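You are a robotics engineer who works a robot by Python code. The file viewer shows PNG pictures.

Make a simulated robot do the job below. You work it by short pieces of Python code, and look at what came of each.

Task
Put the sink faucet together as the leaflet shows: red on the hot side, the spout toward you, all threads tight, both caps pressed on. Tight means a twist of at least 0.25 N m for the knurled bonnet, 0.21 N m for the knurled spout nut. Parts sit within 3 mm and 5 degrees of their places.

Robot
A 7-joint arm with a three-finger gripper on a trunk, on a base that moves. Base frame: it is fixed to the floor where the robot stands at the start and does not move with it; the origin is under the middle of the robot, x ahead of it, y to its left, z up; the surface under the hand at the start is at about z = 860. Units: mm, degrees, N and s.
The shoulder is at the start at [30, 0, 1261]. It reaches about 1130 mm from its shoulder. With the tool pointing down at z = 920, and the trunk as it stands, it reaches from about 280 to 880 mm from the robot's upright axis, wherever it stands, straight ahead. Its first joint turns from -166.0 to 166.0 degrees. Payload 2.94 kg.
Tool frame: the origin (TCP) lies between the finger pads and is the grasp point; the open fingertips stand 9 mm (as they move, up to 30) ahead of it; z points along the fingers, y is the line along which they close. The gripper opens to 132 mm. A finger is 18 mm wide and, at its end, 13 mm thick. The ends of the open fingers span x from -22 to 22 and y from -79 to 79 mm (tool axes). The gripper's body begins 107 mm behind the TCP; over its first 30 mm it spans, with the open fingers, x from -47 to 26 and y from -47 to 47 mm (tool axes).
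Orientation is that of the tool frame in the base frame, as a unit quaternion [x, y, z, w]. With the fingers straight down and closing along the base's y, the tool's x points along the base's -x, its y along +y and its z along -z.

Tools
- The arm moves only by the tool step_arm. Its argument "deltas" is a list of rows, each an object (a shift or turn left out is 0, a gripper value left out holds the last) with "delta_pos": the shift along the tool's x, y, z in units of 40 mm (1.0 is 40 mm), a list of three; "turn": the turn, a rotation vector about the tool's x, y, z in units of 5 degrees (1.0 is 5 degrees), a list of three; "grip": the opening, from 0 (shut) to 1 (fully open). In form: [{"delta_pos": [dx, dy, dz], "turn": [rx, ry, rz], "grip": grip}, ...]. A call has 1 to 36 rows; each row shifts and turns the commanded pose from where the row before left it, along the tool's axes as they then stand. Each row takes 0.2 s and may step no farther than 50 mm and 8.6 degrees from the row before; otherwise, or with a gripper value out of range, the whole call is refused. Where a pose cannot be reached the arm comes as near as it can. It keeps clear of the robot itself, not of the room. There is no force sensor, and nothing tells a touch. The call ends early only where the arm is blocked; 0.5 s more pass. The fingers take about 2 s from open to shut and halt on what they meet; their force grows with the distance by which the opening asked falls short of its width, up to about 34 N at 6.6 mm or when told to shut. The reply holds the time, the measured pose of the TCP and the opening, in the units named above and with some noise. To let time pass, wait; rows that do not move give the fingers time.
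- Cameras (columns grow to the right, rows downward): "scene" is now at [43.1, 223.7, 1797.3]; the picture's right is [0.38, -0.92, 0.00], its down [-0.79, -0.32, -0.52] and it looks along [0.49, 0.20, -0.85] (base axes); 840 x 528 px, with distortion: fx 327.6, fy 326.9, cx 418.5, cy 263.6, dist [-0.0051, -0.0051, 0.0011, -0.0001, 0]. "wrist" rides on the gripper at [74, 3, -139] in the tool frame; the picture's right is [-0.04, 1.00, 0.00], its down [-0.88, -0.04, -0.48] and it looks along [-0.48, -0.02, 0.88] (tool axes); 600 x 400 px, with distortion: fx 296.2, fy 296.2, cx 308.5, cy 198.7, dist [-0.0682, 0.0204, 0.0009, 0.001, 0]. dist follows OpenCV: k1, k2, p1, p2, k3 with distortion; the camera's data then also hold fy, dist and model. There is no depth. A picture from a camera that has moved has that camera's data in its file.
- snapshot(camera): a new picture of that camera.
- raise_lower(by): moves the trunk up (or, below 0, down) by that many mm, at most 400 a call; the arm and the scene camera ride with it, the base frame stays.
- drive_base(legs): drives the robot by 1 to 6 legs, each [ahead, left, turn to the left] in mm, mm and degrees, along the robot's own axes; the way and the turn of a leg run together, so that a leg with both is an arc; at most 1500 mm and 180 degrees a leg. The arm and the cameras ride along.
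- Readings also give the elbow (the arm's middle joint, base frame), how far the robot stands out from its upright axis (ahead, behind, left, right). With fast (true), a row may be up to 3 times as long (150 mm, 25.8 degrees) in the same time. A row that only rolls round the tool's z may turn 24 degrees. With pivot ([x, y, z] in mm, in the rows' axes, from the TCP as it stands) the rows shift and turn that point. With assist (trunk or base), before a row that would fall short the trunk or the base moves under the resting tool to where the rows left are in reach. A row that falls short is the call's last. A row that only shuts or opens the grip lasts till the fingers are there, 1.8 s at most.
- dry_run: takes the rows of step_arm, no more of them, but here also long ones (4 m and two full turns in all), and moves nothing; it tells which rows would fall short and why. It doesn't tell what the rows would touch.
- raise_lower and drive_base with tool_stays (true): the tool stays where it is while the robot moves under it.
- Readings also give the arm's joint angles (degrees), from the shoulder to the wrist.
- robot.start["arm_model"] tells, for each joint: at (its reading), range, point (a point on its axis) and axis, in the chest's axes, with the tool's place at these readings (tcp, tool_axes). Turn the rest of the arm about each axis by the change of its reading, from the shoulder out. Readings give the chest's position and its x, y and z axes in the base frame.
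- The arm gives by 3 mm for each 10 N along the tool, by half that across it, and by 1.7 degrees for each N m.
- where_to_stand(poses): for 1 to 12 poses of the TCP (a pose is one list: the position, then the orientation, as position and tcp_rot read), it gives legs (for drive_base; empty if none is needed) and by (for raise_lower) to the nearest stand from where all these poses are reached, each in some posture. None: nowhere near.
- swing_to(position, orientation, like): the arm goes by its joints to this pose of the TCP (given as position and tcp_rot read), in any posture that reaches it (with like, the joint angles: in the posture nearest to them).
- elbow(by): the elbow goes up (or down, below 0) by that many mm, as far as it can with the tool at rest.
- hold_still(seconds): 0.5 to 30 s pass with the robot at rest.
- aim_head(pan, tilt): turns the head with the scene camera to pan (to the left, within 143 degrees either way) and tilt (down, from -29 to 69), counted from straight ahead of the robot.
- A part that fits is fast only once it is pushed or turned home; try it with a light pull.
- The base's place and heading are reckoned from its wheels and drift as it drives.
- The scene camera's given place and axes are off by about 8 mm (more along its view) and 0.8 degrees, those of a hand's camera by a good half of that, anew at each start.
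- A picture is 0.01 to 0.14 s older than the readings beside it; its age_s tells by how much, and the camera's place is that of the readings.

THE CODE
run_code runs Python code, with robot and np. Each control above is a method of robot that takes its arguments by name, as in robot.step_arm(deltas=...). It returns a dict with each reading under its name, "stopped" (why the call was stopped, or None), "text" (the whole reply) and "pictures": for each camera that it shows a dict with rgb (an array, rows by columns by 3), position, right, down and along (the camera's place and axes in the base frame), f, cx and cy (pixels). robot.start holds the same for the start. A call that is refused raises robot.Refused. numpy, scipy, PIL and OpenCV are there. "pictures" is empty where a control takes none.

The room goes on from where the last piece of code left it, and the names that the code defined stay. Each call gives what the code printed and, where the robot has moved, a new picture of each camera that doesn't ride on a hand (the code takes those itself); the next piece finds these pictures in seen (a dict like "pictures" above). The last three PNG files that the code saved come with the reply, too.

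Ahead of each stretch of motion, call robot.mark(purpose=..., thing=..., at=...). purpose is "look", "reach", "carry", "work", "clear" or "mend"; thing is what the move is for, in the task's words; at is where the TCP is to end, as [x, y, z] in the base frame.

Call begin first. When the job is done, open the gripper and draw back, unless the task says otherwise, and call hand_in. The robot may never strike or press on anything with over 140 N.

Request:
begin()

```text
The code runs in /workdir/runs/start0.
t: 0.0
position: [354.6, 349.6, 1275.9]
tcp_rot: [0.0, 1.0, 0.0, -0.001]
width: 132.1
joint angles: [-47.1, -3.7, 18.3, 101.0, 0.0, 64.1, 47.1]
elbow: [86.4, 62.5, 1689.5]
trunk travel left (down, up): [-325.0, 215.0]
robot x, y, heading: [-1.9, 0.5, -0.1]
stands out: [418.0, 270.0, 439.0, 270.0]
chest position: [2.9, 3.7, 1260.1]
chest axes: [[1.0, 0.0, -0.0025], [0.0, 1.0, -0.0031], [0.0025, 0.0031, 1.0]]
head pan, tilt: [22.4, 58.2]
at 0 s; pictures: scene
```

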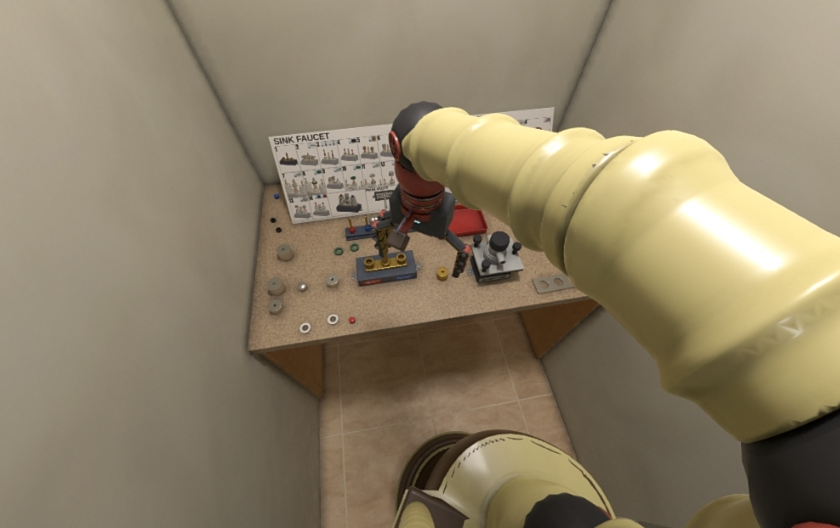

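```python
from PIL import Image
import cv2, os
print(robot.start.keys())
print(robot.start['arm_model'])
print(os.getcwd())
r=robot.snapshot(camera='wrist')
print(r['text'])
w=r['pictures']['wrist']
print({k:v for k,v in w.items() if k!='rgb'})
Image.fromarray(w['rgb']).resize((1200,800),Image.LANCZOS).save('w.png')
s=robot.start['pictures']['scene']
print({k:v for k,v in s.items() if k!='rgb'})
Image.fromarray(s['rgb']).crop((240,90,620,370)).resize((1520,1120),Image.LANCZOS).save('s.png')
```

```text
dict_keys(['stopped', 'text', 't', 'position', 'tcp_rot', 'width', 'joint angles', 'elbow', 'trunk travel left (down, up)', 'robot x, y, heading', 'stands out', 'chest position', 'chest axes', 'head pan, tilt', 'pictures', 'arm_model'])
{'at': [-47.07, -3.68, 18.34, 101.05, 0.02, 64.14, 47.06], 'range': [[-164.0, 164.0], [-84.0, 118.0], [-26.0, 95.0], [2.0, 147.0], [-164.0, 164.0], [-115.0, 115.0], [-172.0, 172.0]], 'point': [[27.3, -3.3, -176.9], [26.9, -3.9, 1.1], [16.6, -15.1, 224.2], [82.0, 55.2, 430.4], [175.4, 155.6, 411.1], [348.0, 341.1, 290.3], [348.2, 341.5, 220.3]], 'axis': [[0.0025, 0.0031, -1.0], [-0.7322, 0.6811, 0.0003], [-0.7322, 0.6811, 0.0003], [-0.7322, 0.6811, 0.0003], [0.6148, 0.661, -0.4303], [-0.7321, 0.6812, 0.0006], [0.004, 0.0051, -1.0]], 'slides': [False, False, False, False, False, False, False], 'tcp': [349.0, 342.5, 22.3], 'tool_axes': [[-1.0, 0.0, -0.004], [0.0, 1.0, 0.0051], [0.004, 0.0051, -1.0]]}
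/workdir/runs/start0
taken
{'position': array([ 280.2,  354.2, 1417. ]), 'right': array([ 0.0442,  0.9991, -0.002 ]), 'down': array([ 0.8794, -0.038 ,  0.4746]), 'along': array([ 0.474 , -0.0228, -0.8803]), 'f': 296.2, 'cx': 308.5, 'cy': 198.7, 'fy': 296.2, 'dist': array([-0.0682,  0.0204,  0.0009,  0.001 ,  0.    ]), 'model': 'radial', 'age_s': 0.034}
{'position': array([  43.1,  223.7, 1797.3]), 'right': array([ 0.3804, -0.9248,  0.0019]), 'down': array([-0.7871, -0.3248, -0.5243]), 'along': array([ 0.4855,  0.198 , -0.8515]), 'f': 327.6, 'cx': 418.5, 'cy': 263.6, 'fy': 326.9, 'dist': array([-0.0051, -0.0051,  0.0011, -0.0001,  0.    ]), 'model': 'radial', 'age_s': 0.041}
at 0 s; pictures: w.png, s.png
```

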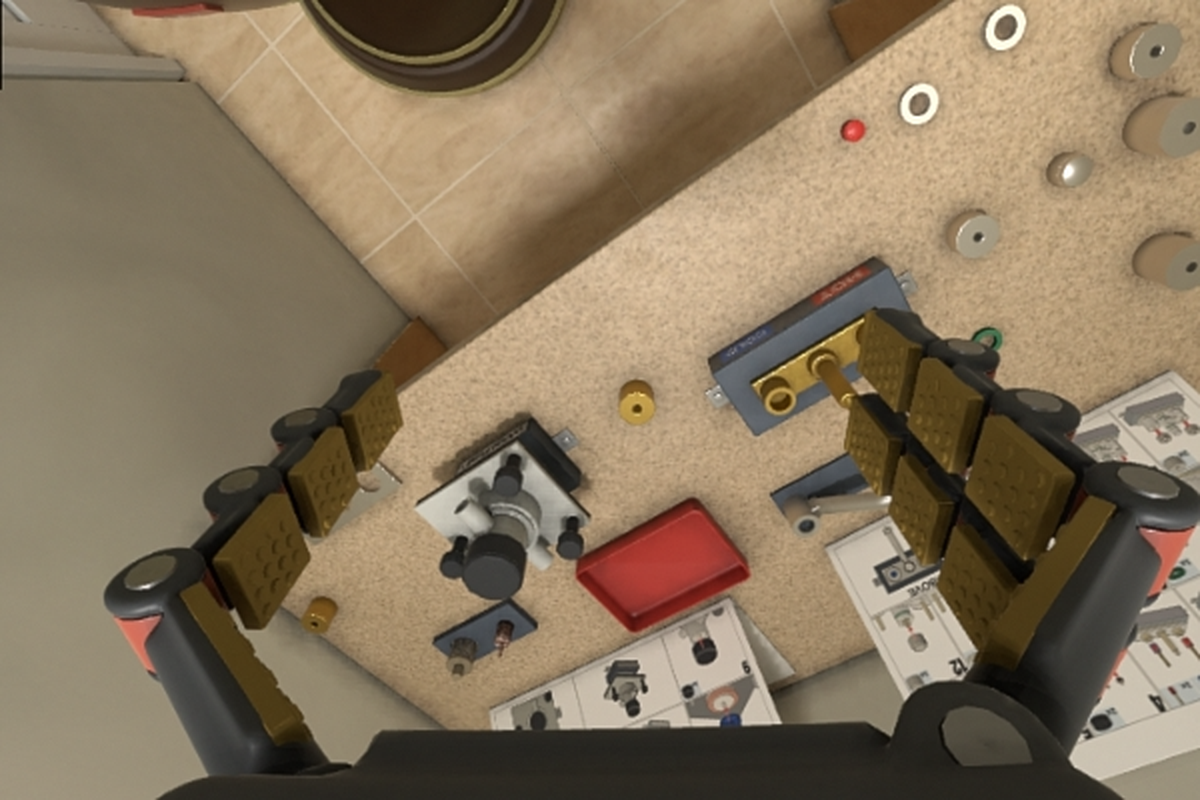

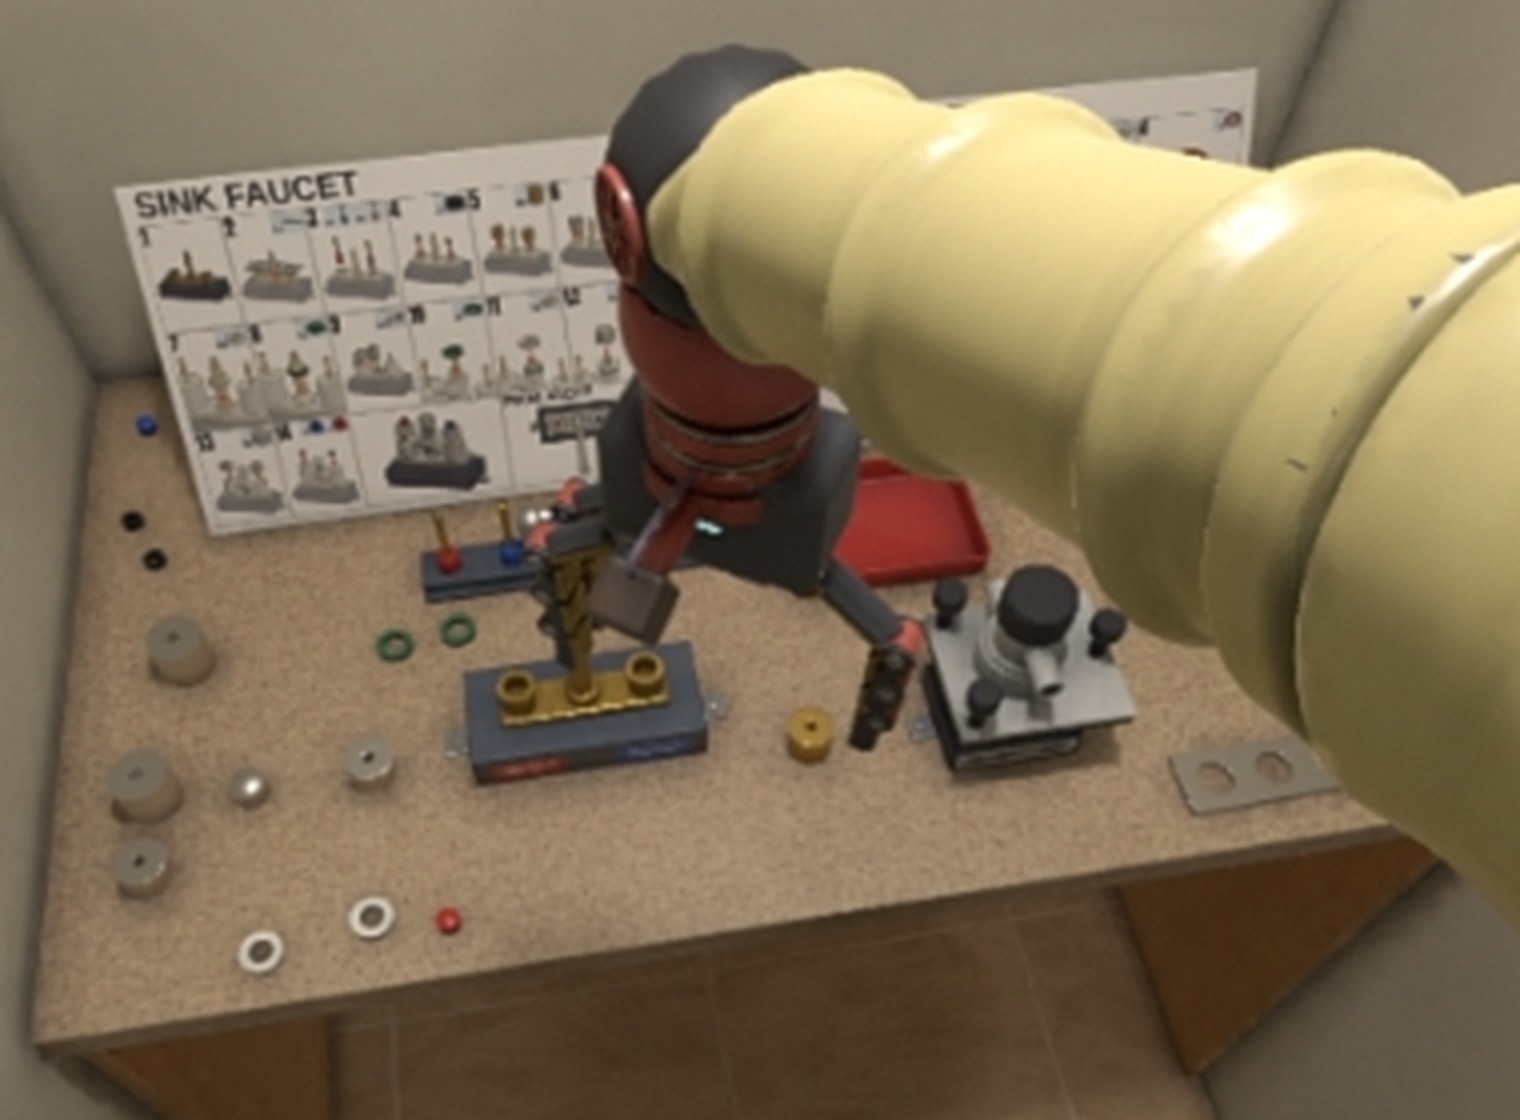

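```python
from scipy.spatial.transform import Rotation as Rot
def Kd(c):
    return np.array([[c['f'],0,c['cx']],[0,c.get('fy',c['f']),c['cy']],[0,0,1.]]), np.array(c['dist'],float)
def Rc(c):
    M=np.array([c['right'],c['down'],c['along']],float)
    u,_,vt=np.linalg.svd(M); return u@vt
def proj(c,P):
    P=np.asarray(P,float); sh=P.shape[:-1]
    X=(P.reshape(-1,3)-c['position'])@Rc(c).T
    x=X[:,0]/X[:,2]; y=X[:,1]/X[:,2]
    k1,k2,p1,p2,k3=c['dist']; r2=x*x+y*y
    f=1+k1*r2+k2*r2*r2+k3*r2**3
    xd=x*f+2*p1*x*y+p2*(r2+2*x*x); yd=y*f+p1*(r2+2*y*y)+2*p2*x*y
    uv=np.stack([c['f']*xd+c['cx'],c.get('fy',c['f'])*yd+c['cy']],1)
    uv[X[:,2]<=0]=-1e4
    return uv.reshape(sh+(2,))
def ray(c,uv):
    K,d=Kd(c)
    n=cv2.undistortPointsIter(np.array(uv,float).reshape(-1,1,2),K,d,None,None,(3,50,1e-9)).reshape(-1,2)
    v=np.c_[n,np.ones(len(n))]@Rc(c)
    v/=np.linalg.norm(v,axis=1)[:,None]
    return v[0] if np.ndim(uv)==1 else v
def onz(c,uv,z):
    v=ray(c,uv); p=np.array(c['position'])
    return p+v*((z-p[2])/v[...,2])[...,None] if v.ndim>1 else p+v*(z-p[2])/v[2]
def tri(obs):
    A=np.zeros((3,3));b=np.zeros(3)
    for c,uv in obs:
        v=ray(c,uv);M=np.eye(3)-np.outer(v,v);A+=M;b+=M@c['position']
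    P=np.linalg.solve(A,b)
    return P,[np.round(proj(c,P)-uv,1) for c,uv in obs]
np.set_printoptions(precision=1,suppress=True,linewidth=160)
S0=s;W0=w
def sc(x,y): return np.array([240+(x+.5)/4-.5,90+(y+.5)/4-.5])
def wc(x,y): return np.array([(x+.5)/2-.5,(y+.5)/2-.5])
pts={'washer1':(sc(260,951),wc(1005,28)),'washer2':(sc(371,917),wc(919,104)),'redcap':(sc(448,920),wc(853,131)),'bonnet top':(sc(811,726),wc(637,408)),'nut?':(sc(368,757),wc(978,237)),'green':(sc(457,630),wc(987,340)),'dome':(sc(249,787),wc(1070,170)),'k1':(sc(139,861),wc(1157,51)),'k2':(sc(137,773),wc(1188,128)),'k3':(sc(172,637),wc(1192,267)),'cold':(sc(645,668),wc(779,399))}
for k,(a,b) in pts.items(): print(k,*tri([(S0,a),(W0,b)]),onz(S0,a,860),onz(W0,b,860))
for a in [sc(38,1045),sc(1390,835),sc(95,380),sc(211,534),sc(118,188),sc(1255,70),sc(475,783),sc(707,757),sc(1215,778),sc(1275,768)]: print(onz(S0,a,860))
```

```text
washer1 [245.  685.1 836.9] [array([-0.5, -0.5]), array([-1.3, -0.4])] [239.3 671.8 860. ] [246.9 674.3 860. ]
washer2 [304.1 624.4 827.7] [array([-0.6, -0.5]), array([-1.4, -0.3])] [294.7 608.6 860. ] [303.3 612.1 860. ]
redcap [326.8 569.6 819.9] [array([-0.6, -0.3]), array([-1.2, -0.1])] [314.9 553.3 860. ] [323.8 557.2 860. ]
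bonnet top [601.2 360.9 834.9] [array([ 0.6, -1.5]), array([ 0.1, -2.4])] [580.6 357.3 860. ] [593.4 360.2 860. ]
nut? [416.9 683.7 863.8] [array([-0.6, -1.2]), array([-1.9, -1.5])] [415.1 681.5 860. ] [420.7 690.3 860. ]
green [ 407.3  544.6 1130.5] [array([-0. , -0.2]), array([-0.3, -0.4])] [554.3 674.3 860. ] [528.3 725.2 860. ]
dome [359.6 763.5 853.6] [array([-0.5, -1.1]), array([-1.8, -1.4])] [354.5 756.1 860. ] [361.2 762.9 860. ]
k1 [265.3 794.7 873.1] [array([-0.5, -1. ]), array([-1.8, -1.1])] [266.3 799.5 860. ] [266.6 809.1 860. ]
k2 [323.4 828.9 891.4] [array([-0.3, -0.8]), array([-1.3, -1.1])] [330.8 847.3 860. ] [327.8 860.3 860. ]
k3 [439.5 871.4 901.7] [array([-0. , -1.1]), array([-1. , -1.8])] [454.  898.7 860. ] [456.3 916.9 860. ]
cold [786.6 615.6 501.8] [array([ 0.2, -0.1]), array([ 0.2, -0.2])] [580.5 507.7 860. ] [588.9 512.9 860. ]
[117.1 781.  860. ]
[ 661.6 -100.4  860. ]
[ 683.9 1148.5  860. ]
[563.  931.9 860. ]
[ 938.  1305.5  860. ]
[1642.7  179.7  860. ]
[427.1 589.5 860. ]
[520.6 425.7 860. ]
[659.7  37.9 860. ]
[687.6  -5.6 860. ]
at 0 s; pictures: none, as the robot has not moved
```

```python
th=np.radians(31.7); U=np.array([np.cos(th),np.sin(th),0]); V=np.array([-np.sin(th),np.cos(th),0]); Z=np.array([0,0,1.])
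def uv(P): P=np.asarray(P); return np.array([P@U,P@V,P[2]])
def B(u,v,z): return u*U+v*V+z*Z
for k,a,z in [('blue',sc(146,425),865),('blk1',sc(132,520),862),('blk2',sc(153,559),862),('k3',sc(172,637),900),('k2',sc(137,773),900),('k1',sc(139,861),890),('plate',sc(1275,768),862),('redcart',sc(449,560),880),('bluecart',sc(511,553),880),('green1',sc(394,645),862),('green2',sc(457,630),862),('post',sc(583,690),900),('w1',sc(260,951),862),('fl',sc(38,1045),860),('fr',sc(1390,835),860),('bl',sc(95,380),860)]:
    print(k,uv(onz(S0,a,z)))
for k,a,z in [('bon2',wc(318,620),880),('bon1',wc(637,408),880),('spout',wc(805,520),900),('post',wc(820,362),900),('edge',wc(400,390),860),('edge',wc(945,0),860),('redge',wc(290,610),860),('redge',wc(445,728),860)]:
    print(k,uv(onz(W0,a,z)))
def ortho(c,z,u0,u1,v0,v1,res=1.0):
    us=np.arange(u1,u0,-res); vs=np.arange(v1,v0,-res)
    uu,vv=np.meshgrid(us,vs,indexing='ij')
    P=uu[...,None]*U+vv[...,None]*V+z*Z
    m=proj(c,P).astype(np.float32)
    return cv2.remap(c['rgb'],m[...,0],m[...,1],cv2.INTER_CUBIC)
Image.fromarray(ortho(S0,860,450,1250,-550,700)).save('o1.png')
Image.fromarray(ortho(W0,860,450,1250,-550,700)).save('o2.png')
```

```text
blue [1110.4  562.   865. ]
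blk1 [995.4 568.4 862. ]
blk2 [946.3 546.6 862. ]
k3 [828.4 510.7 900. ]
k2 [702.3 530.8 900. ]
k1 [630.9 528.4 890. ]
plate [ 581.2 -365.   862. ]
redcart [887.7 282.5 880. ]
bluecart [886.7 228.1 880. ]
green1 [817.6 336.6 862. ]
green2 [824.5 282.2 862. ]
post [721.9 180.9 900. ]
w1 [555.7 445.2 862. ]
fl [510. 603. 860.]
fr [ 510.1 -433.1  860. ]
bl [1185.4  617.8  860. ]
bon2 [ 716.7 -529.9  880. ]
bon1 [684.5   0.4 880. ]
spout [901.8  83.2 900. ]
post [731.6 180.5 900. ]
edge [ 533.1 -203.2  860. ]
edge [518.2 408.8 860. ]
redge [ 692.6 -573.7  860. ]
redge [1009.  -575.8  860. ]
at 0 s; pictures: o1.png, o2.png
```

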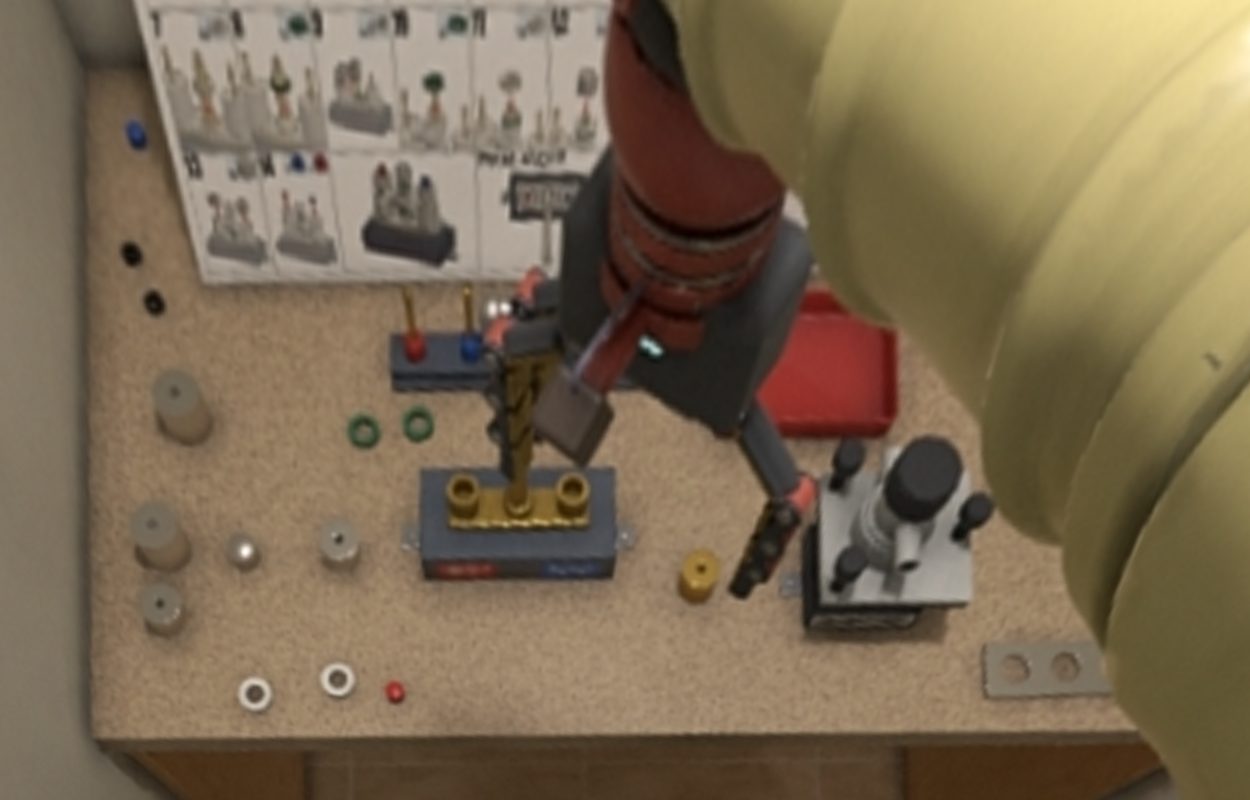

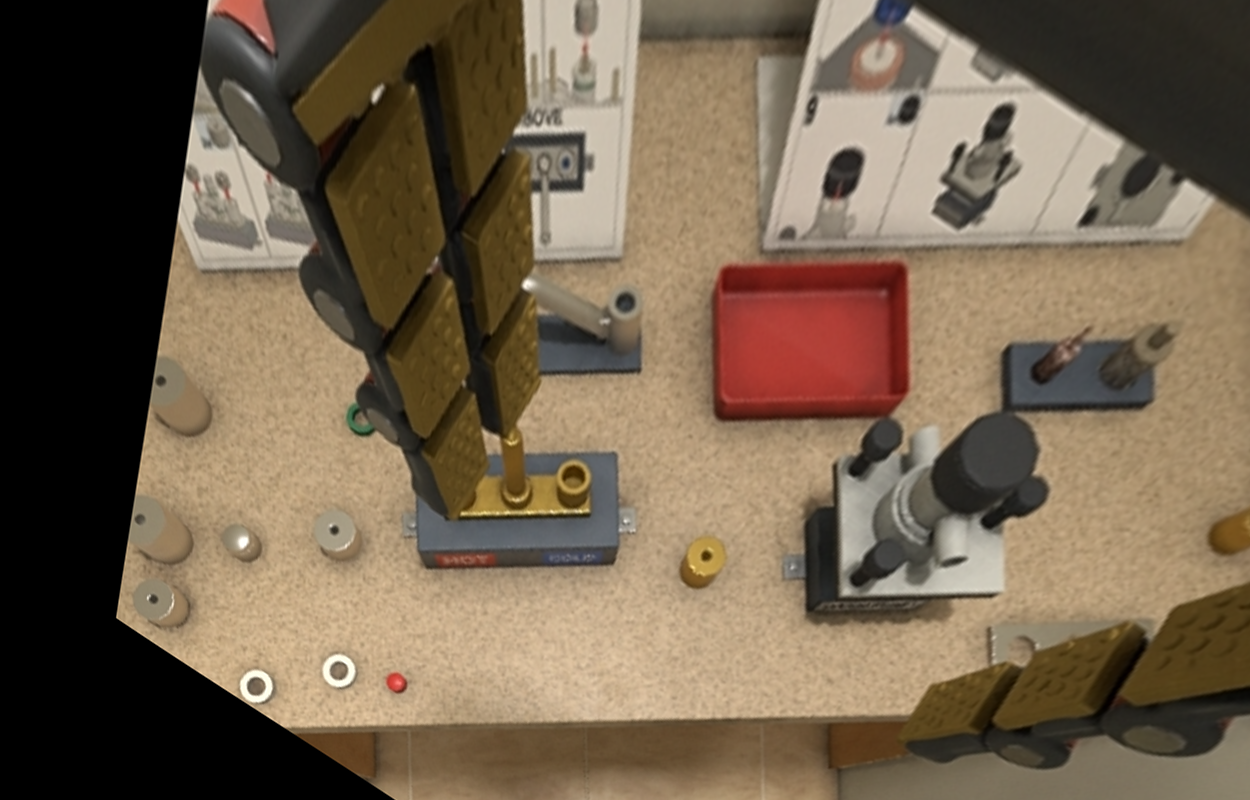

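```python
def circ(c,ctr,r,n=90):
    a=np.linspace(0,2*np.pi,n); return proj(c,np.asarray(ctr)+r*np.c_[np.cos(a),np.sin(a),0*a])
def view(c,box=None,k=2,polys=(),pts=(),name='v.png',rot=False,gamma=1.0,grid=0):
    im=c['rgb']; H,W=im.shape[:2]
    x0,y0,x1,y1=box or (0,0,W,H)
    x0,y0,x1,y1=int(max(x0,0)),int(max(y0,0)),int(min(x1,W)),int(min(y1,H))
    o=cv2.resize(im[y0:y1,x0:x1],None,fx=k,fy=k,interpolation=cv2.INTER_CUBIC)
    if gamma!=1: o=(255*(o/255.)**gamma).astype(np.uint8)
    o=np.ascontiguousarray(o)
    T=lambda p:(((np.asarray(p)-[x0,y0]+.5)*k-.5)*16).astype(np.int32)
    cols=[(0,255,0),(255,0,255),(0,255,255),(255,255,0),(255,0,0),(0,128,255)]
    for i,p in enumerate(polys): cv2.polylines(o,[T(p)],False,cols[i%6],1,cv2.LINE_AA,4)
    for i,p in enumerate(pts): cv2.circle(o,tuple(int(t) for t in T(p)),2*16,cols[i%6],-1,cv2.LINE_AA,4)
    if grid:
        for x in range((x0//grid+1)*grid,x1,grid):
            X=int((x-x0+.5)*k); cv2.line(o,(X,0),(X,8),(255,255,0),1); cv2.putText(o,str(x),(X-12,20),0,0.4,(255,255,0),1)
        for y in range((y0//grid+1)*grid,y1,grid):
            Y=int((y-y0+.5)*k); cv2.line(o,(0,Y),(8,Y),(255,255,0),1); cv2.putText(o,str(y),(10,Y+4),0,0.4,(255,255,0),1)
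    if rot: o=o[::-1,::-1]
    if name: Image.fromarray(np.ascontiguousarray(o)).save(name)
    return o
view(S0,(340,380,680,528),4,[circ(S0,[0,0,z],r) for r,z in [(270,200),(200,860),(150,1050)]],name='a.png',gamma=.7)
view(W0,(100,0,330,100),5,[circ(W0,[0,0,z],r) for r,z in [(270,200),(200,860),(150,1050),(270,400)]],name='b.png',gamma=.6)
def quat(Rm): return Rot.from_matrix(Rm).as_quat()
def toolR(yaw=0,tilt=0,roll=0):
    # yaw: deg about up, 0 = tool x toward -U (camera on the near side); tilt: about tool y, + = fingers point away from the camera side
    R0=np.c_[-U,V,-Z]
    return Rot.from_euler('z',yaw,degrees=True).as_matrix()@R0@Rot.from_euler('y',-tilt,degrees=True).as_matrix()@Rot.from_euler('x',roll,degrees=True).as_matrix()
print(np.round(toolR(0,30),2))
P=[list(B(*p))+list(quat(toolR(y,t))) for p,y,t in [((1110,562,870),60,20),((995,568,868),80,10),((717,-530,880),-60,0),((560,305,868),0,0),((730,180,1080),0,0)]]
print(robot.where_to_stand(poses=P))
```

```text
[[-0.7 -0.5  0.4]
 [-0.5  0.8  0.3]
 [-0.5  0.  -0.9]]
{'stopped': None, 'text': 'legs: [[300.0, 300.0, 0.0], [0.0, 0.0, 15.0]]\nby: 100.0', 'legs': [[300.0, 300.0, 0.0], [0.0, 0.0, 15.0]], 'by': 100.0, 'pictures': {}}
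at 0 s; pictures: scene, a.png, b.png
```

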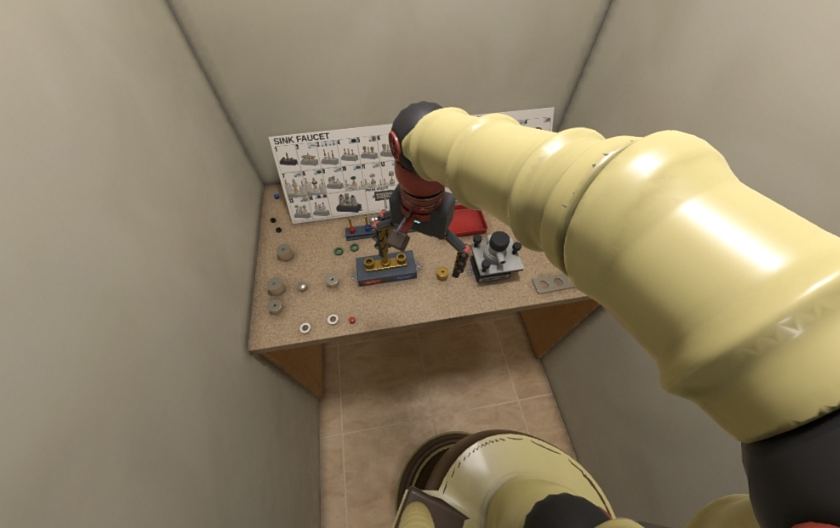

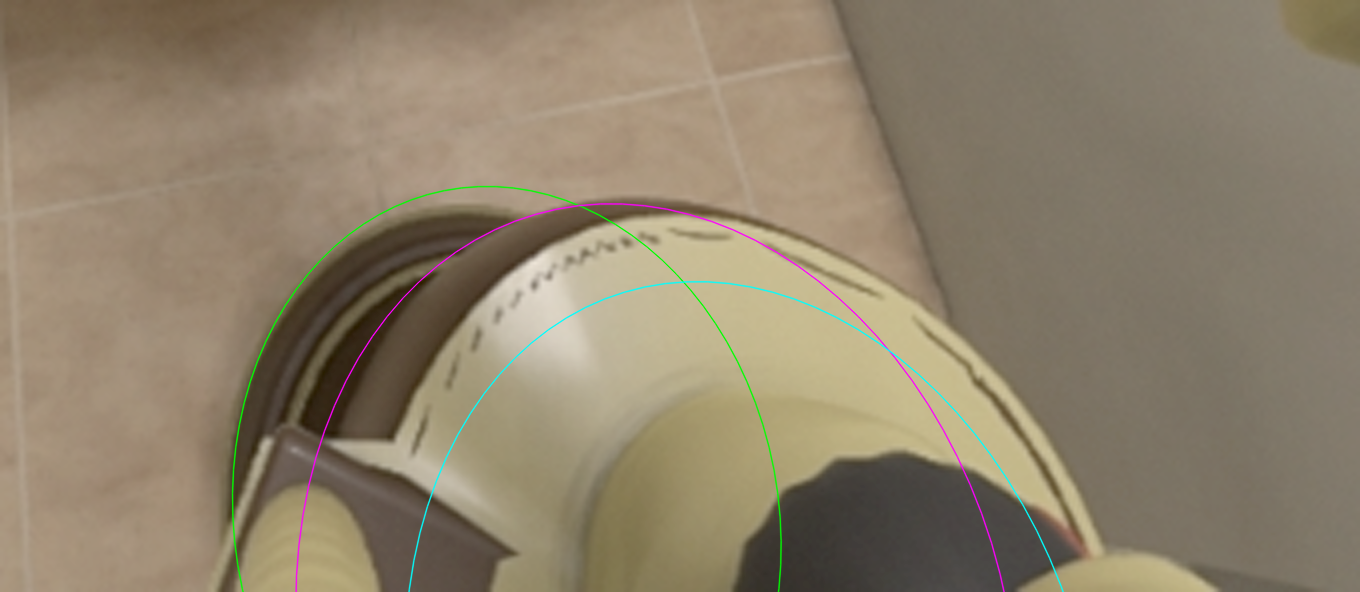

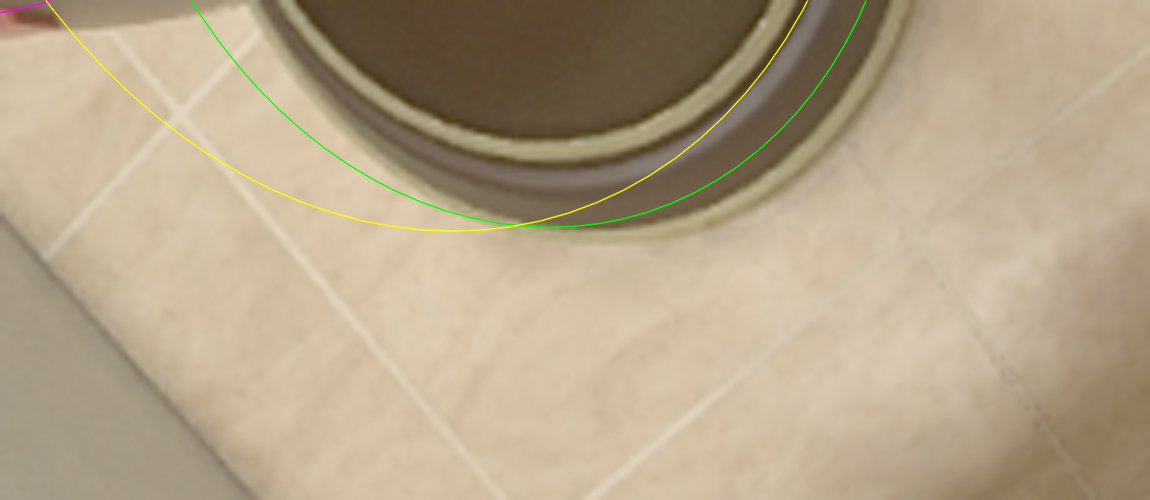

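```python
from scipy.spatial.transform import Slerp
import pickle
ST={'p':np.array(robot.start['position'],float),'R':Rot.from_quat(robot.start['tcp_rot']).as_matrix(),'g':1.0}
LAST=robot.start
def meas(r=None):
    r=r or LAST
    return np.array(r['position'],float),Rot.from_quat(r['tcp_rot']).as_matrix()
def resync(r):
    global LAST; LAST=r; ST['p'],ST['R']=meas(r)
def plan(wps,v=44.,w=7.8,blend=40.,acc=0.45,start=None):
    # wps: list of (pos, R, grip or None[, speed]); returns poses per row
    p,R,g=start or (ST['p'],ST['R'],ST['g'])
    K=[(p,R,g,v)]
    for q in wps:
        K.append((np.asarray(q[0],float) if q[0] is not None else K[-1][0], q[1] if q[1] is not None else K[-1][1], q[2] if len(q)>2 and q[2] is not None else K[-1][2], q[3] if len(q)>3 else v))
    n=len(K)-1
    L=[np.linalg.norm(K[i+1][0]-K[i][0]) for i in range(n)]
    RV=[Rot.from_matrix(K[i][1].T@K[i+1][1]).as_rotvec() for i in range(n)]
    def lin(i,t): return K[i][0]+(K[i+1][0]-K[i][0])*t, K[i][1]@Rot.from_rotvec(RV[i]*t).as_matrix(), K[i][2]+(K[i+1][2]-K[i][2])*t
    D=[]
    for i in range(n):
        for t in np.linspace(0,1,200,endpoint=False):
            P,Rm,G=lin(i,t)
            for j in (i,i+1):   # round the corner at key j
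                if 0<j<n and L[j-1]>1 and L[j]>1:
                    b=min(blend,L[j-1]*.45,L[j]*.45)
                    d=t*L[i] if j==i else -(1-t)*L[i]
                    if abs(d)<b:
                        s_=(d+b)/(2*b); A=K[j][0]+(K[j-1][0]-K[j][0])*b/L[j-1]; C=K[j][0]+(K[j+1][0]-K[j][0])*b/L[j]
                        P=(1-s_)**2*A+2*s_*(1-s_)*K[j][0]+s_**2*C
            D.append((P,Rm,G,K[i+1][3]))
    D.append((K[-1][0],K[-1][1],K[-1][2],K[-1][3]))
    c=[0.]
    for a,b in zip(D[:-1],D[1:]):
        c.append(c[-1]+max(np.linalg.norm(b[0]-a[0])/a[3],np.degrees(Rot.from_matrix(a[1].T@b[1]).magnitude())/w,abs(b[2]-a[2])/0.13,1e-7))
    c=np.array(c); T=c[-1]
    N=1
    while True:
        sp=np.minimum(1,np.minimum(np.arange(1,N+1),np.arange(N,0,-1))*acc)
        if sp.sum()>=T: break
        N+=1
    ss=np.cumsum(sp)/sp.sum()*T
    out=[]
    for s_ in ss:
        j=min(np.searchsorted(c,s_),len(D)-1); j=max(j,1); f=np.clip((s_-c[j-1])/(c[j]-c[j-1]),0,1)
        a,b=D[j-1],D[j]
        out.append((a[0]+(b[0]-a[0])*f,a[1]@Rot.from_rotvec(Rot.from_matrix(a[1].T@b[1]).as_rotvec()*f).as_matrix(),a[2]+(b[2]-a[2])*f))
    return out
def rows_of(poses,start=None):
    p,R=start or (ST['p'],ST['R']); rows=[]
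    for P,Rm,G in poses:
        rows.append({'delta_pos':[float(x) for x in R.T@(P-p)/40],'turn':[float(x) for x in np.degrees(Rot.from_matrix(R.T@Rm).as_rotvec())/5],'grip':float(np.clip(G,0,1))})
        p,R=P,Rm
    return rows
def report(r):
    p,R=meas(r)
    print('t',r['t'],'uvz',uv(p),'err(uvz)',uv(p-ST['p']),'rot err',np.round(np.degrees(Rot.from_matrix(R@ST['R'].T).as_rotvec()),2).tolist(),'w',r['width'],'J',r['joint angles'],'stopped',r['stopped'])
def run(poses,quiet=False):
    global LAST
    for i in range(0,len(poses),36):
        ch=poses[i:i+36]
        r=robot.step_arm(deltas=rows_of(ch)); LAST=r
        ST['p'],ST['R'],ST['g']=ch[-1]
        if r['stopped']:
            print(r['text']); report(r); resync(r); raise RuntimeError('stopped')
    if not quiet: report(r)
    return r
def go(wps,**k): return run(plan(wps,**k))
def dry(wps,**k):
    ps=plan(wps,**k); st=max(1,int(np.ceil(len(ps)/35))); ps2=ps[::st]+[ps[-1]]
    r=robot.dry_run(deltas=rows_of(ps2)); print(len(ps),'rows;',r['text'])
Rr=toolR(-31.7,25)
wp=[(np.array([600,110,1180.]),Rr,1.0)]
dry(wp)
robot.mark(purpose='look',thing='leaflet',at=[600,110,1180])
r=go(wp); print(r['text']); print(r['pictures'].keys())
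```

```text
10 rows; every row is in reach
t 3.2 uvz [ 569.5 -223.2 1183.3] err(uvz) [ 1.2 -1.5  3.3] rot err [0.0, -0.18, -0.0] w 132.1 J [-13.3, -2.3, 28.1, 105.1, -13.3, 24.9, 24.2] stopped None
t: 3.2
position: [601.8, 109.3, 1183.3]
tcp_rot: [0.0, 0.976, 0.0, 0.218]
width: 132.1
joint angles: [-13.3, -2.3, 28.1, 105.1, -13.3, 24.9, 24.2]
elbow: [153.7, 29.1, 1665.9]
joints allow a turn about the tool's z of: [150.0, -190.0]
trunk travel left (down, up): [-325.0, 215.0]
robot x, y, heading: [-1.9, 0.5, -0.1]
stands out: [625.0, 270.0, 304.0, 270.0]
chest position: [5.3, 2.2, 1260.8]
chest axes: [[1.0, 0.0, -0.0035], [0.0, 1.0, -0.0016], [0.0035, 0.0016, 1.0]]
head pan, tilt: [22.4, 58.2]
dict_keys([])
at 3 s; pictures: scene
```

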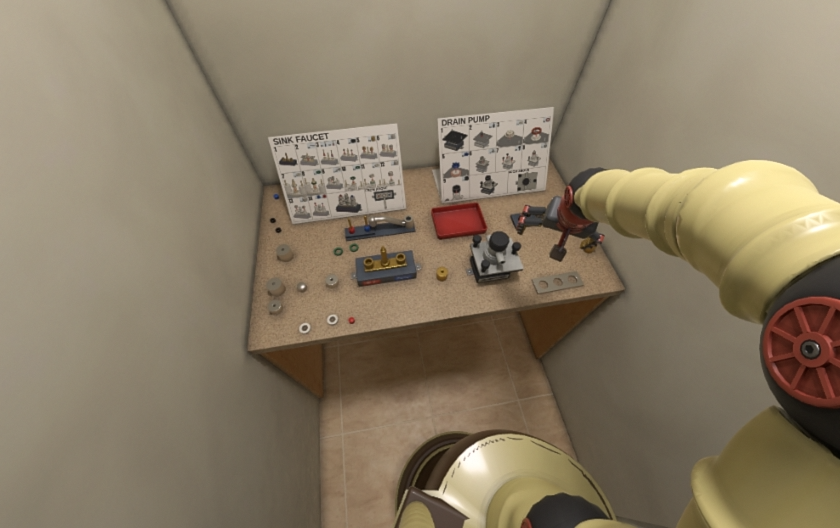

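```python
SH=[]
def snap(tag='',cam='wrist',n=1):
    ims=[];ps=[];qs=[]
    for i in range(n):
        r=robot.snapshot(camera=cam); c=dict(r['pictures'][cam]); ims.append(c['rgb'].astype(np.float32))
    c['rgb']=np.clip(np.mean(ims,0)+.5,0,255).astype(np.uint8)
    c['tag']=tag; c['cam']=cam; c['tcp'],c['Rt']=meas(LAST); c['cmd']=(ST['p'].copy(),ST['R'].copy()); c['width']=LAST['width']; c['J']=LAST['joint angles']; c['base']=LAST['robot x, y, heading']
    c['id']=len(SH); SH.append(c); return c
r=robot.snapshot(camera='wrist'); print(r.keys())
for i in range(4):
    c=robot.snapshot(camera='wrist')['pictures']['wrist']; print(c['position'],c['right'].tolist(),c['along'].tolist(),c['age_s'],c['rgb'].astype(float).std(),np.abs(c['rgb'].astype(float)-r['pictures']['wrist']['rgb']).mean())
c=snap('pre',n=4); view(c,k=2,name='a.png',rot=True)
S1=snap('pre','scene',4); view(S1,(240,90,640,370),4,name='b.png')
robot.mark(purpose='look',thing='leaflet',at=[float(x) for x in B(850,280,1180)])
d=B(250,170,0)[:2]; h=th/2
al=np.array([[np.cos(h),np.sin(h)],[-np.sin(h),np.cos(h)]])@d/(np.sin(h)/h)
print(al)
r=robot.drive_base(legs=[[float(al[0]),float(al[1]),31.7]]); print(r['text']); resync(r); print(uv(ST['p']))
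```

```text
dict_keys(['stopped', 'text', 'taken', 'pictures'])
[ 474.7  113.9 1278.4] [0.0393, 0.9991, 0.0161] [0.8039, -0.022, -0.5943] 0.031 52.57605374152003 2.2339819444444444
[ 474.7  113.9 1278.4] [0.0393, 0.9991, 0.0161] [0.8039, -0.022, -0.5943] 0.031 47.46691991516887 11.098022222222221
[ 474.7  113.9 1278.4] [0.0393, 0.9991, 0.0161] [0.8039, -0.022, -0.5943] 0.031 51.16890069743786 1.5963069444444444
[ 474.7  113.9 1278.4] [0.0393, 0.9991, 0.0161] [0.8039, -0.022, -0.5943] 0.031 52.50199889625301 2.0516888888888887
[196.6 234.8]
t: 5.5
position: [569.7, 680.4, 1184.3]
tcp_rot: [-0.268, 0.938, 0.061, 0.209]
width: 132.1
joint angles: [-13.1, -2.5, 28.0, 105.3, -13.2, 24.9, 24.0]
elbow: [227.7, 379.8, 1670.3]
trunk travel left (down, up): [-325.0, 215.0]
robot x, y, heading: [114.6, 276.3, 31.9]
stands out: [623.0, 293.0, 301.0, 270.0]
chest position: [119.3, 276.9, 1259.9]
chest axes: [[0.8497, 0.5272, -0.0027], [-0.5272, 0.8497, -0.0004], [0.0021, 0.0018, 1.0]]
head pan, tilt: [22.4, 58.2]
[ 842.2  279.5 1184.3]
at 6 s; pictures: scene, a.png, b.png
```

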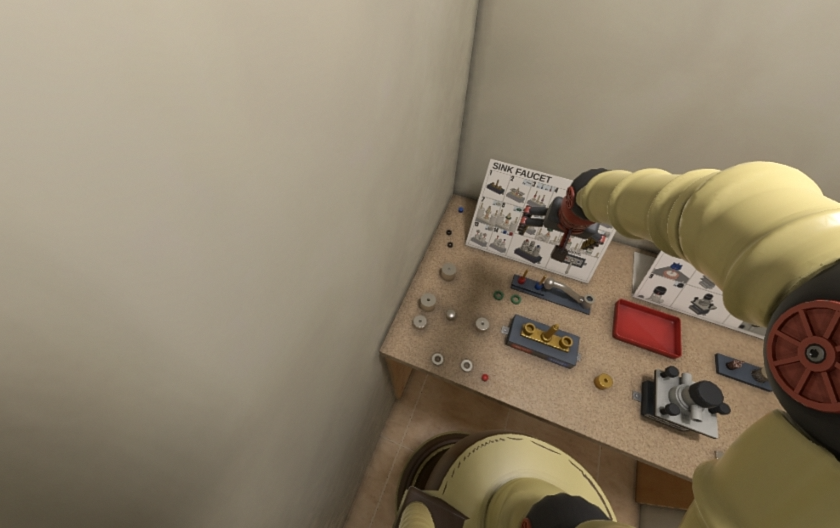

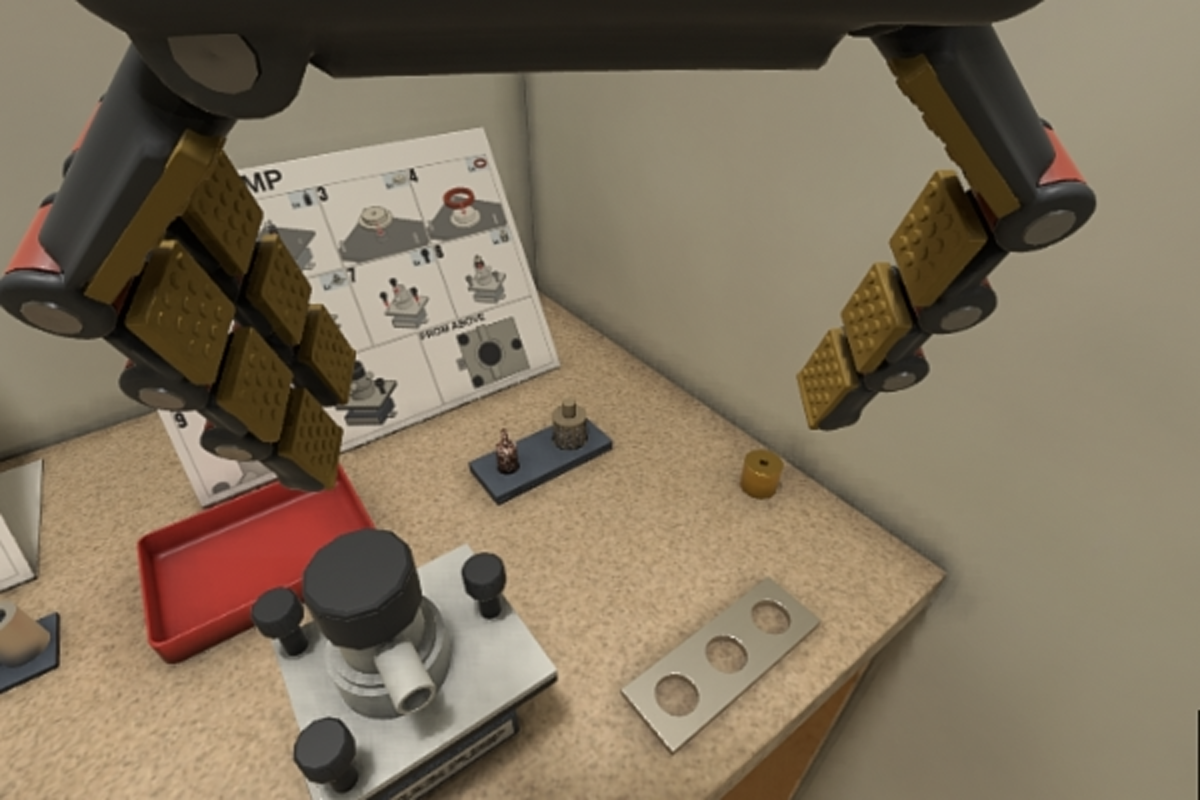

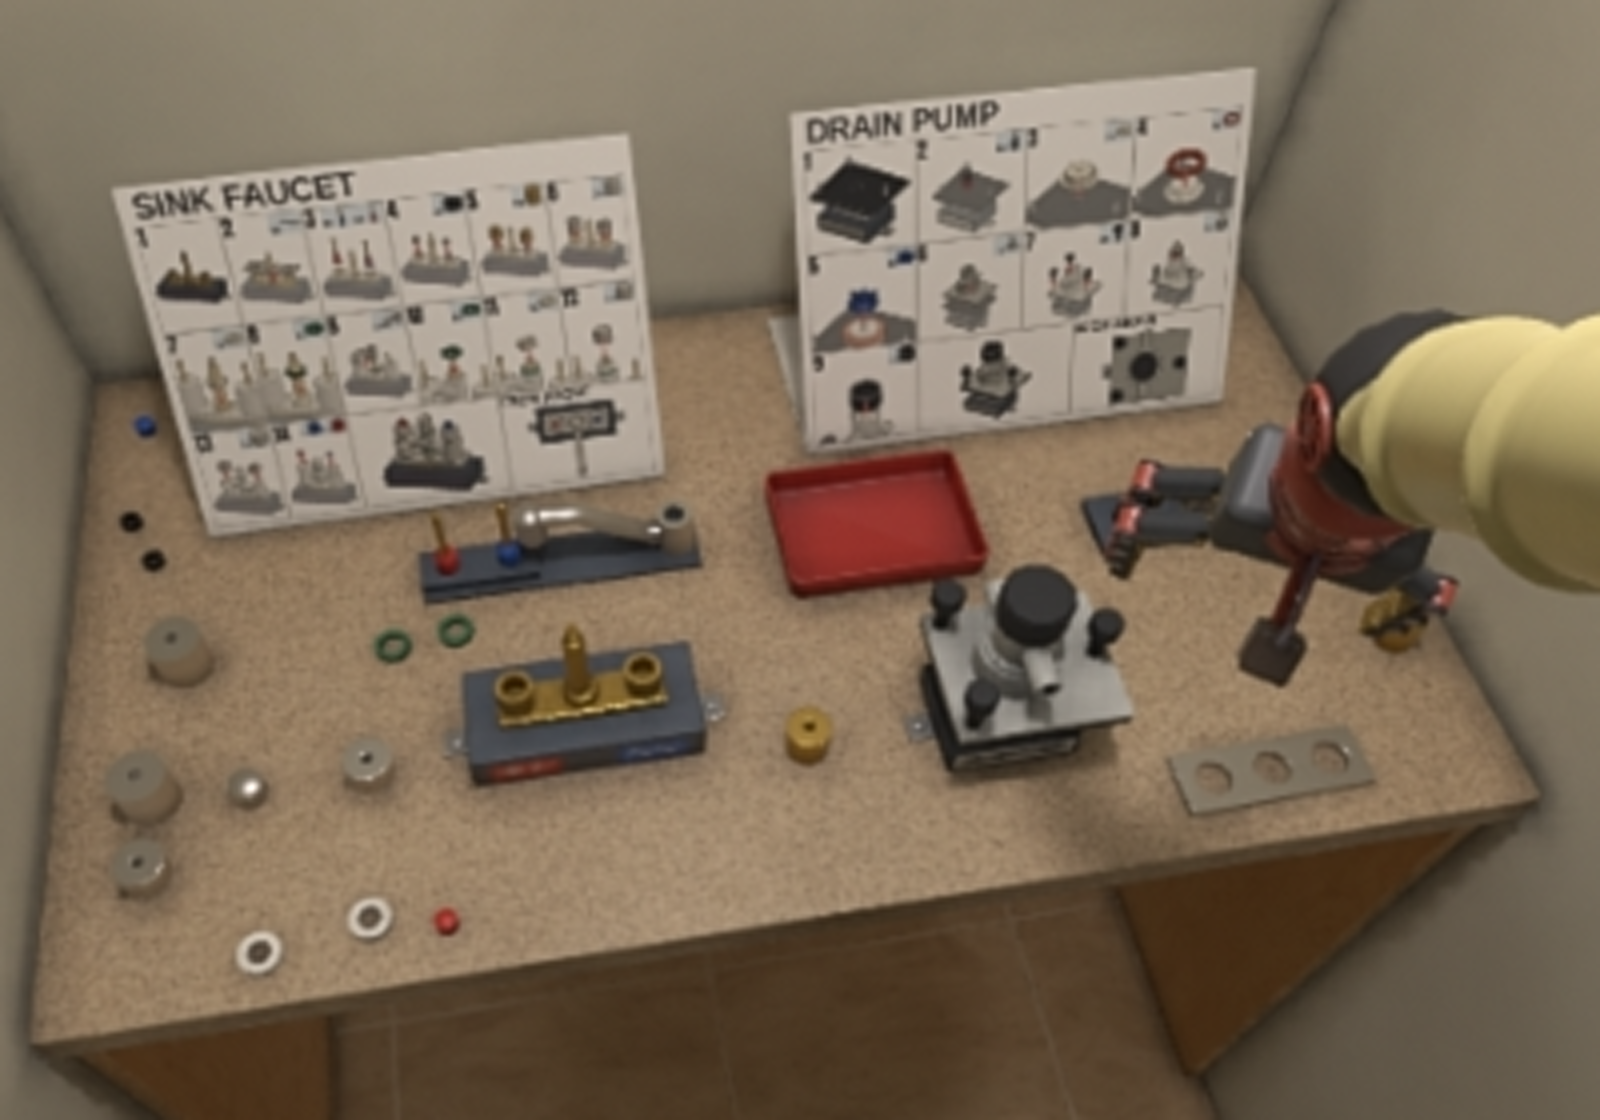

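```python
c=snap('leaf0',n=6); view(c,k=3,name='a.png',rot=True)
S2=snap('post','scene',4)
print(c['position'],c['tcp'])
```

```text
[ 460.2  618.1 1280. ] [ 569.7  680.4 1184.3]
at 6 s; pictures: a.png
```

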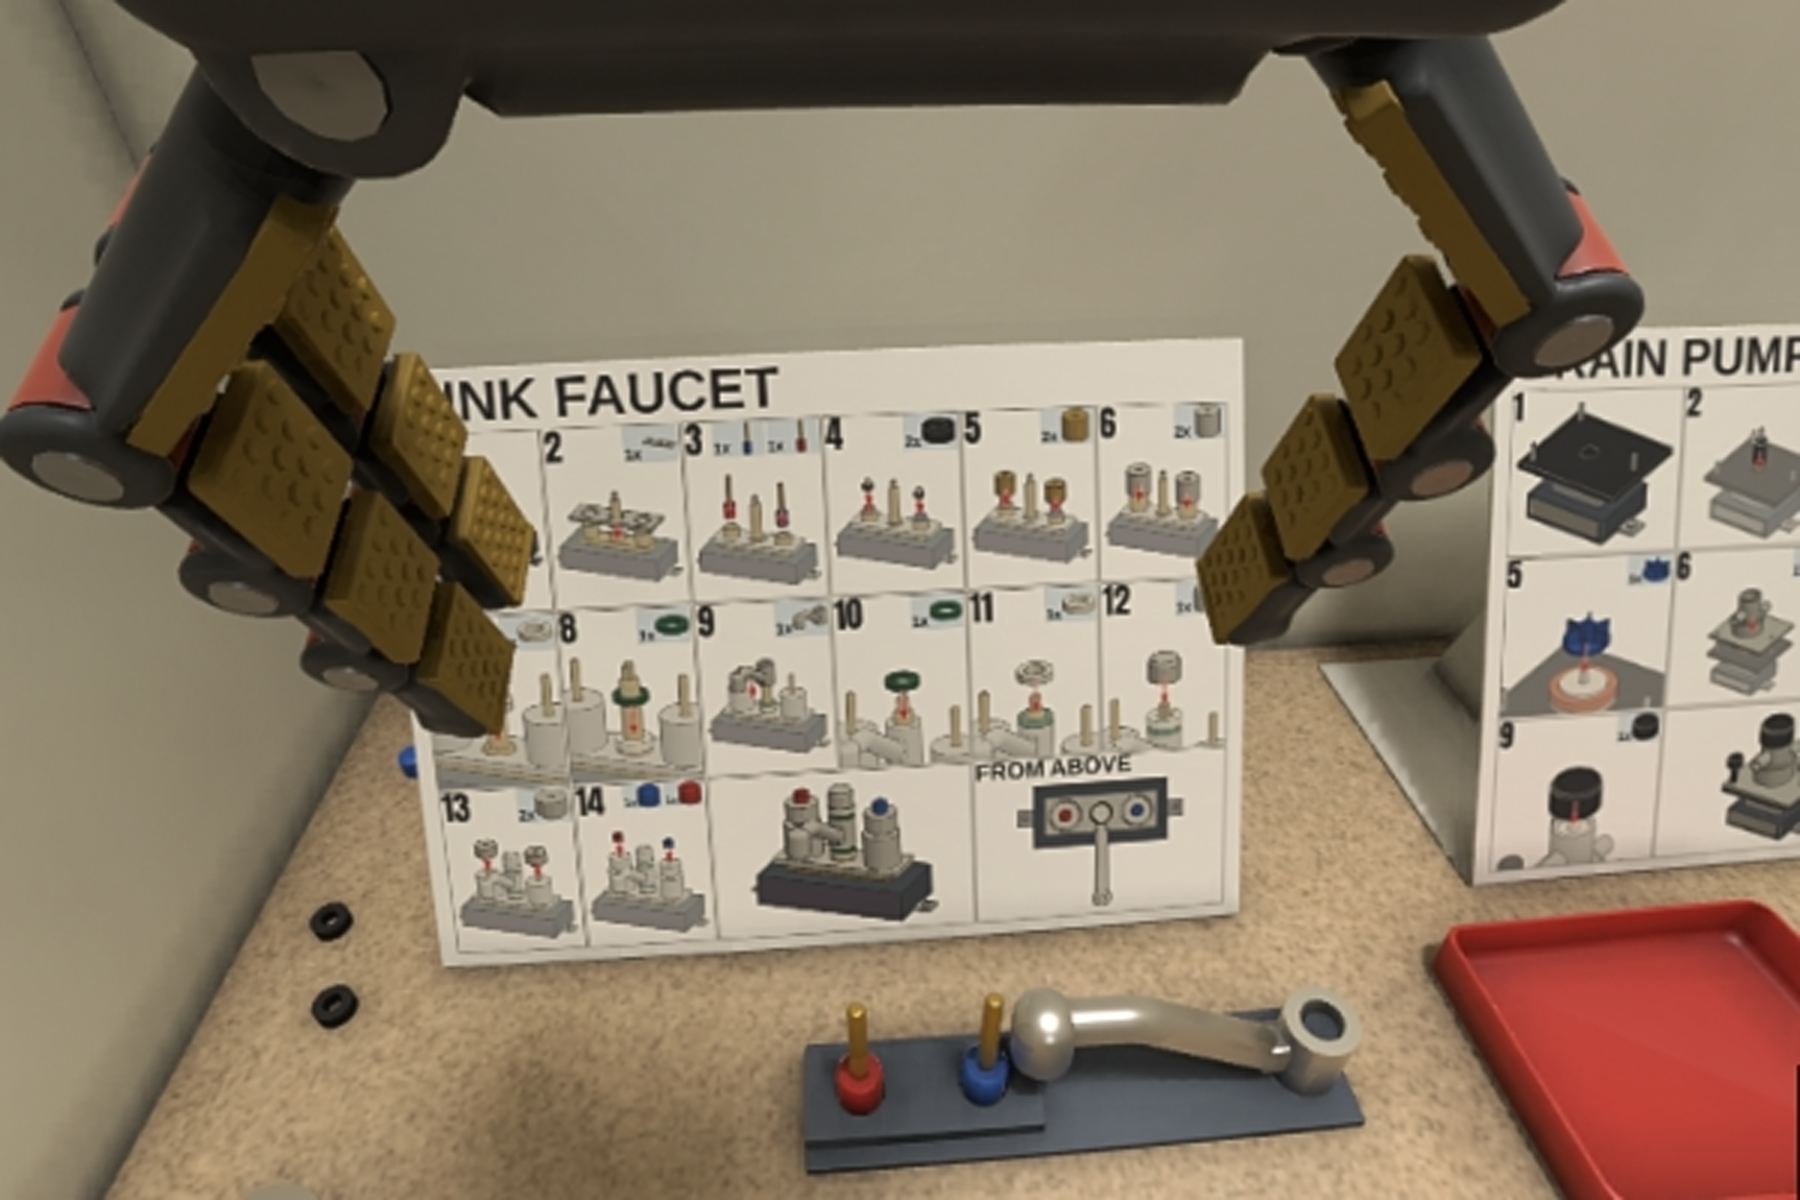

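```python
c=snap('leaf0',n=16)
view(c,(180,75,330,270),8,name='a.png',rot=True); view(c,(310,70,470,270),8,name='b.png',rot=True); view(c,(130,0,350,90),8,name='c.png',rot=True)
```

```text
at 6 s; pictures: a.png, b.png, c.png
```

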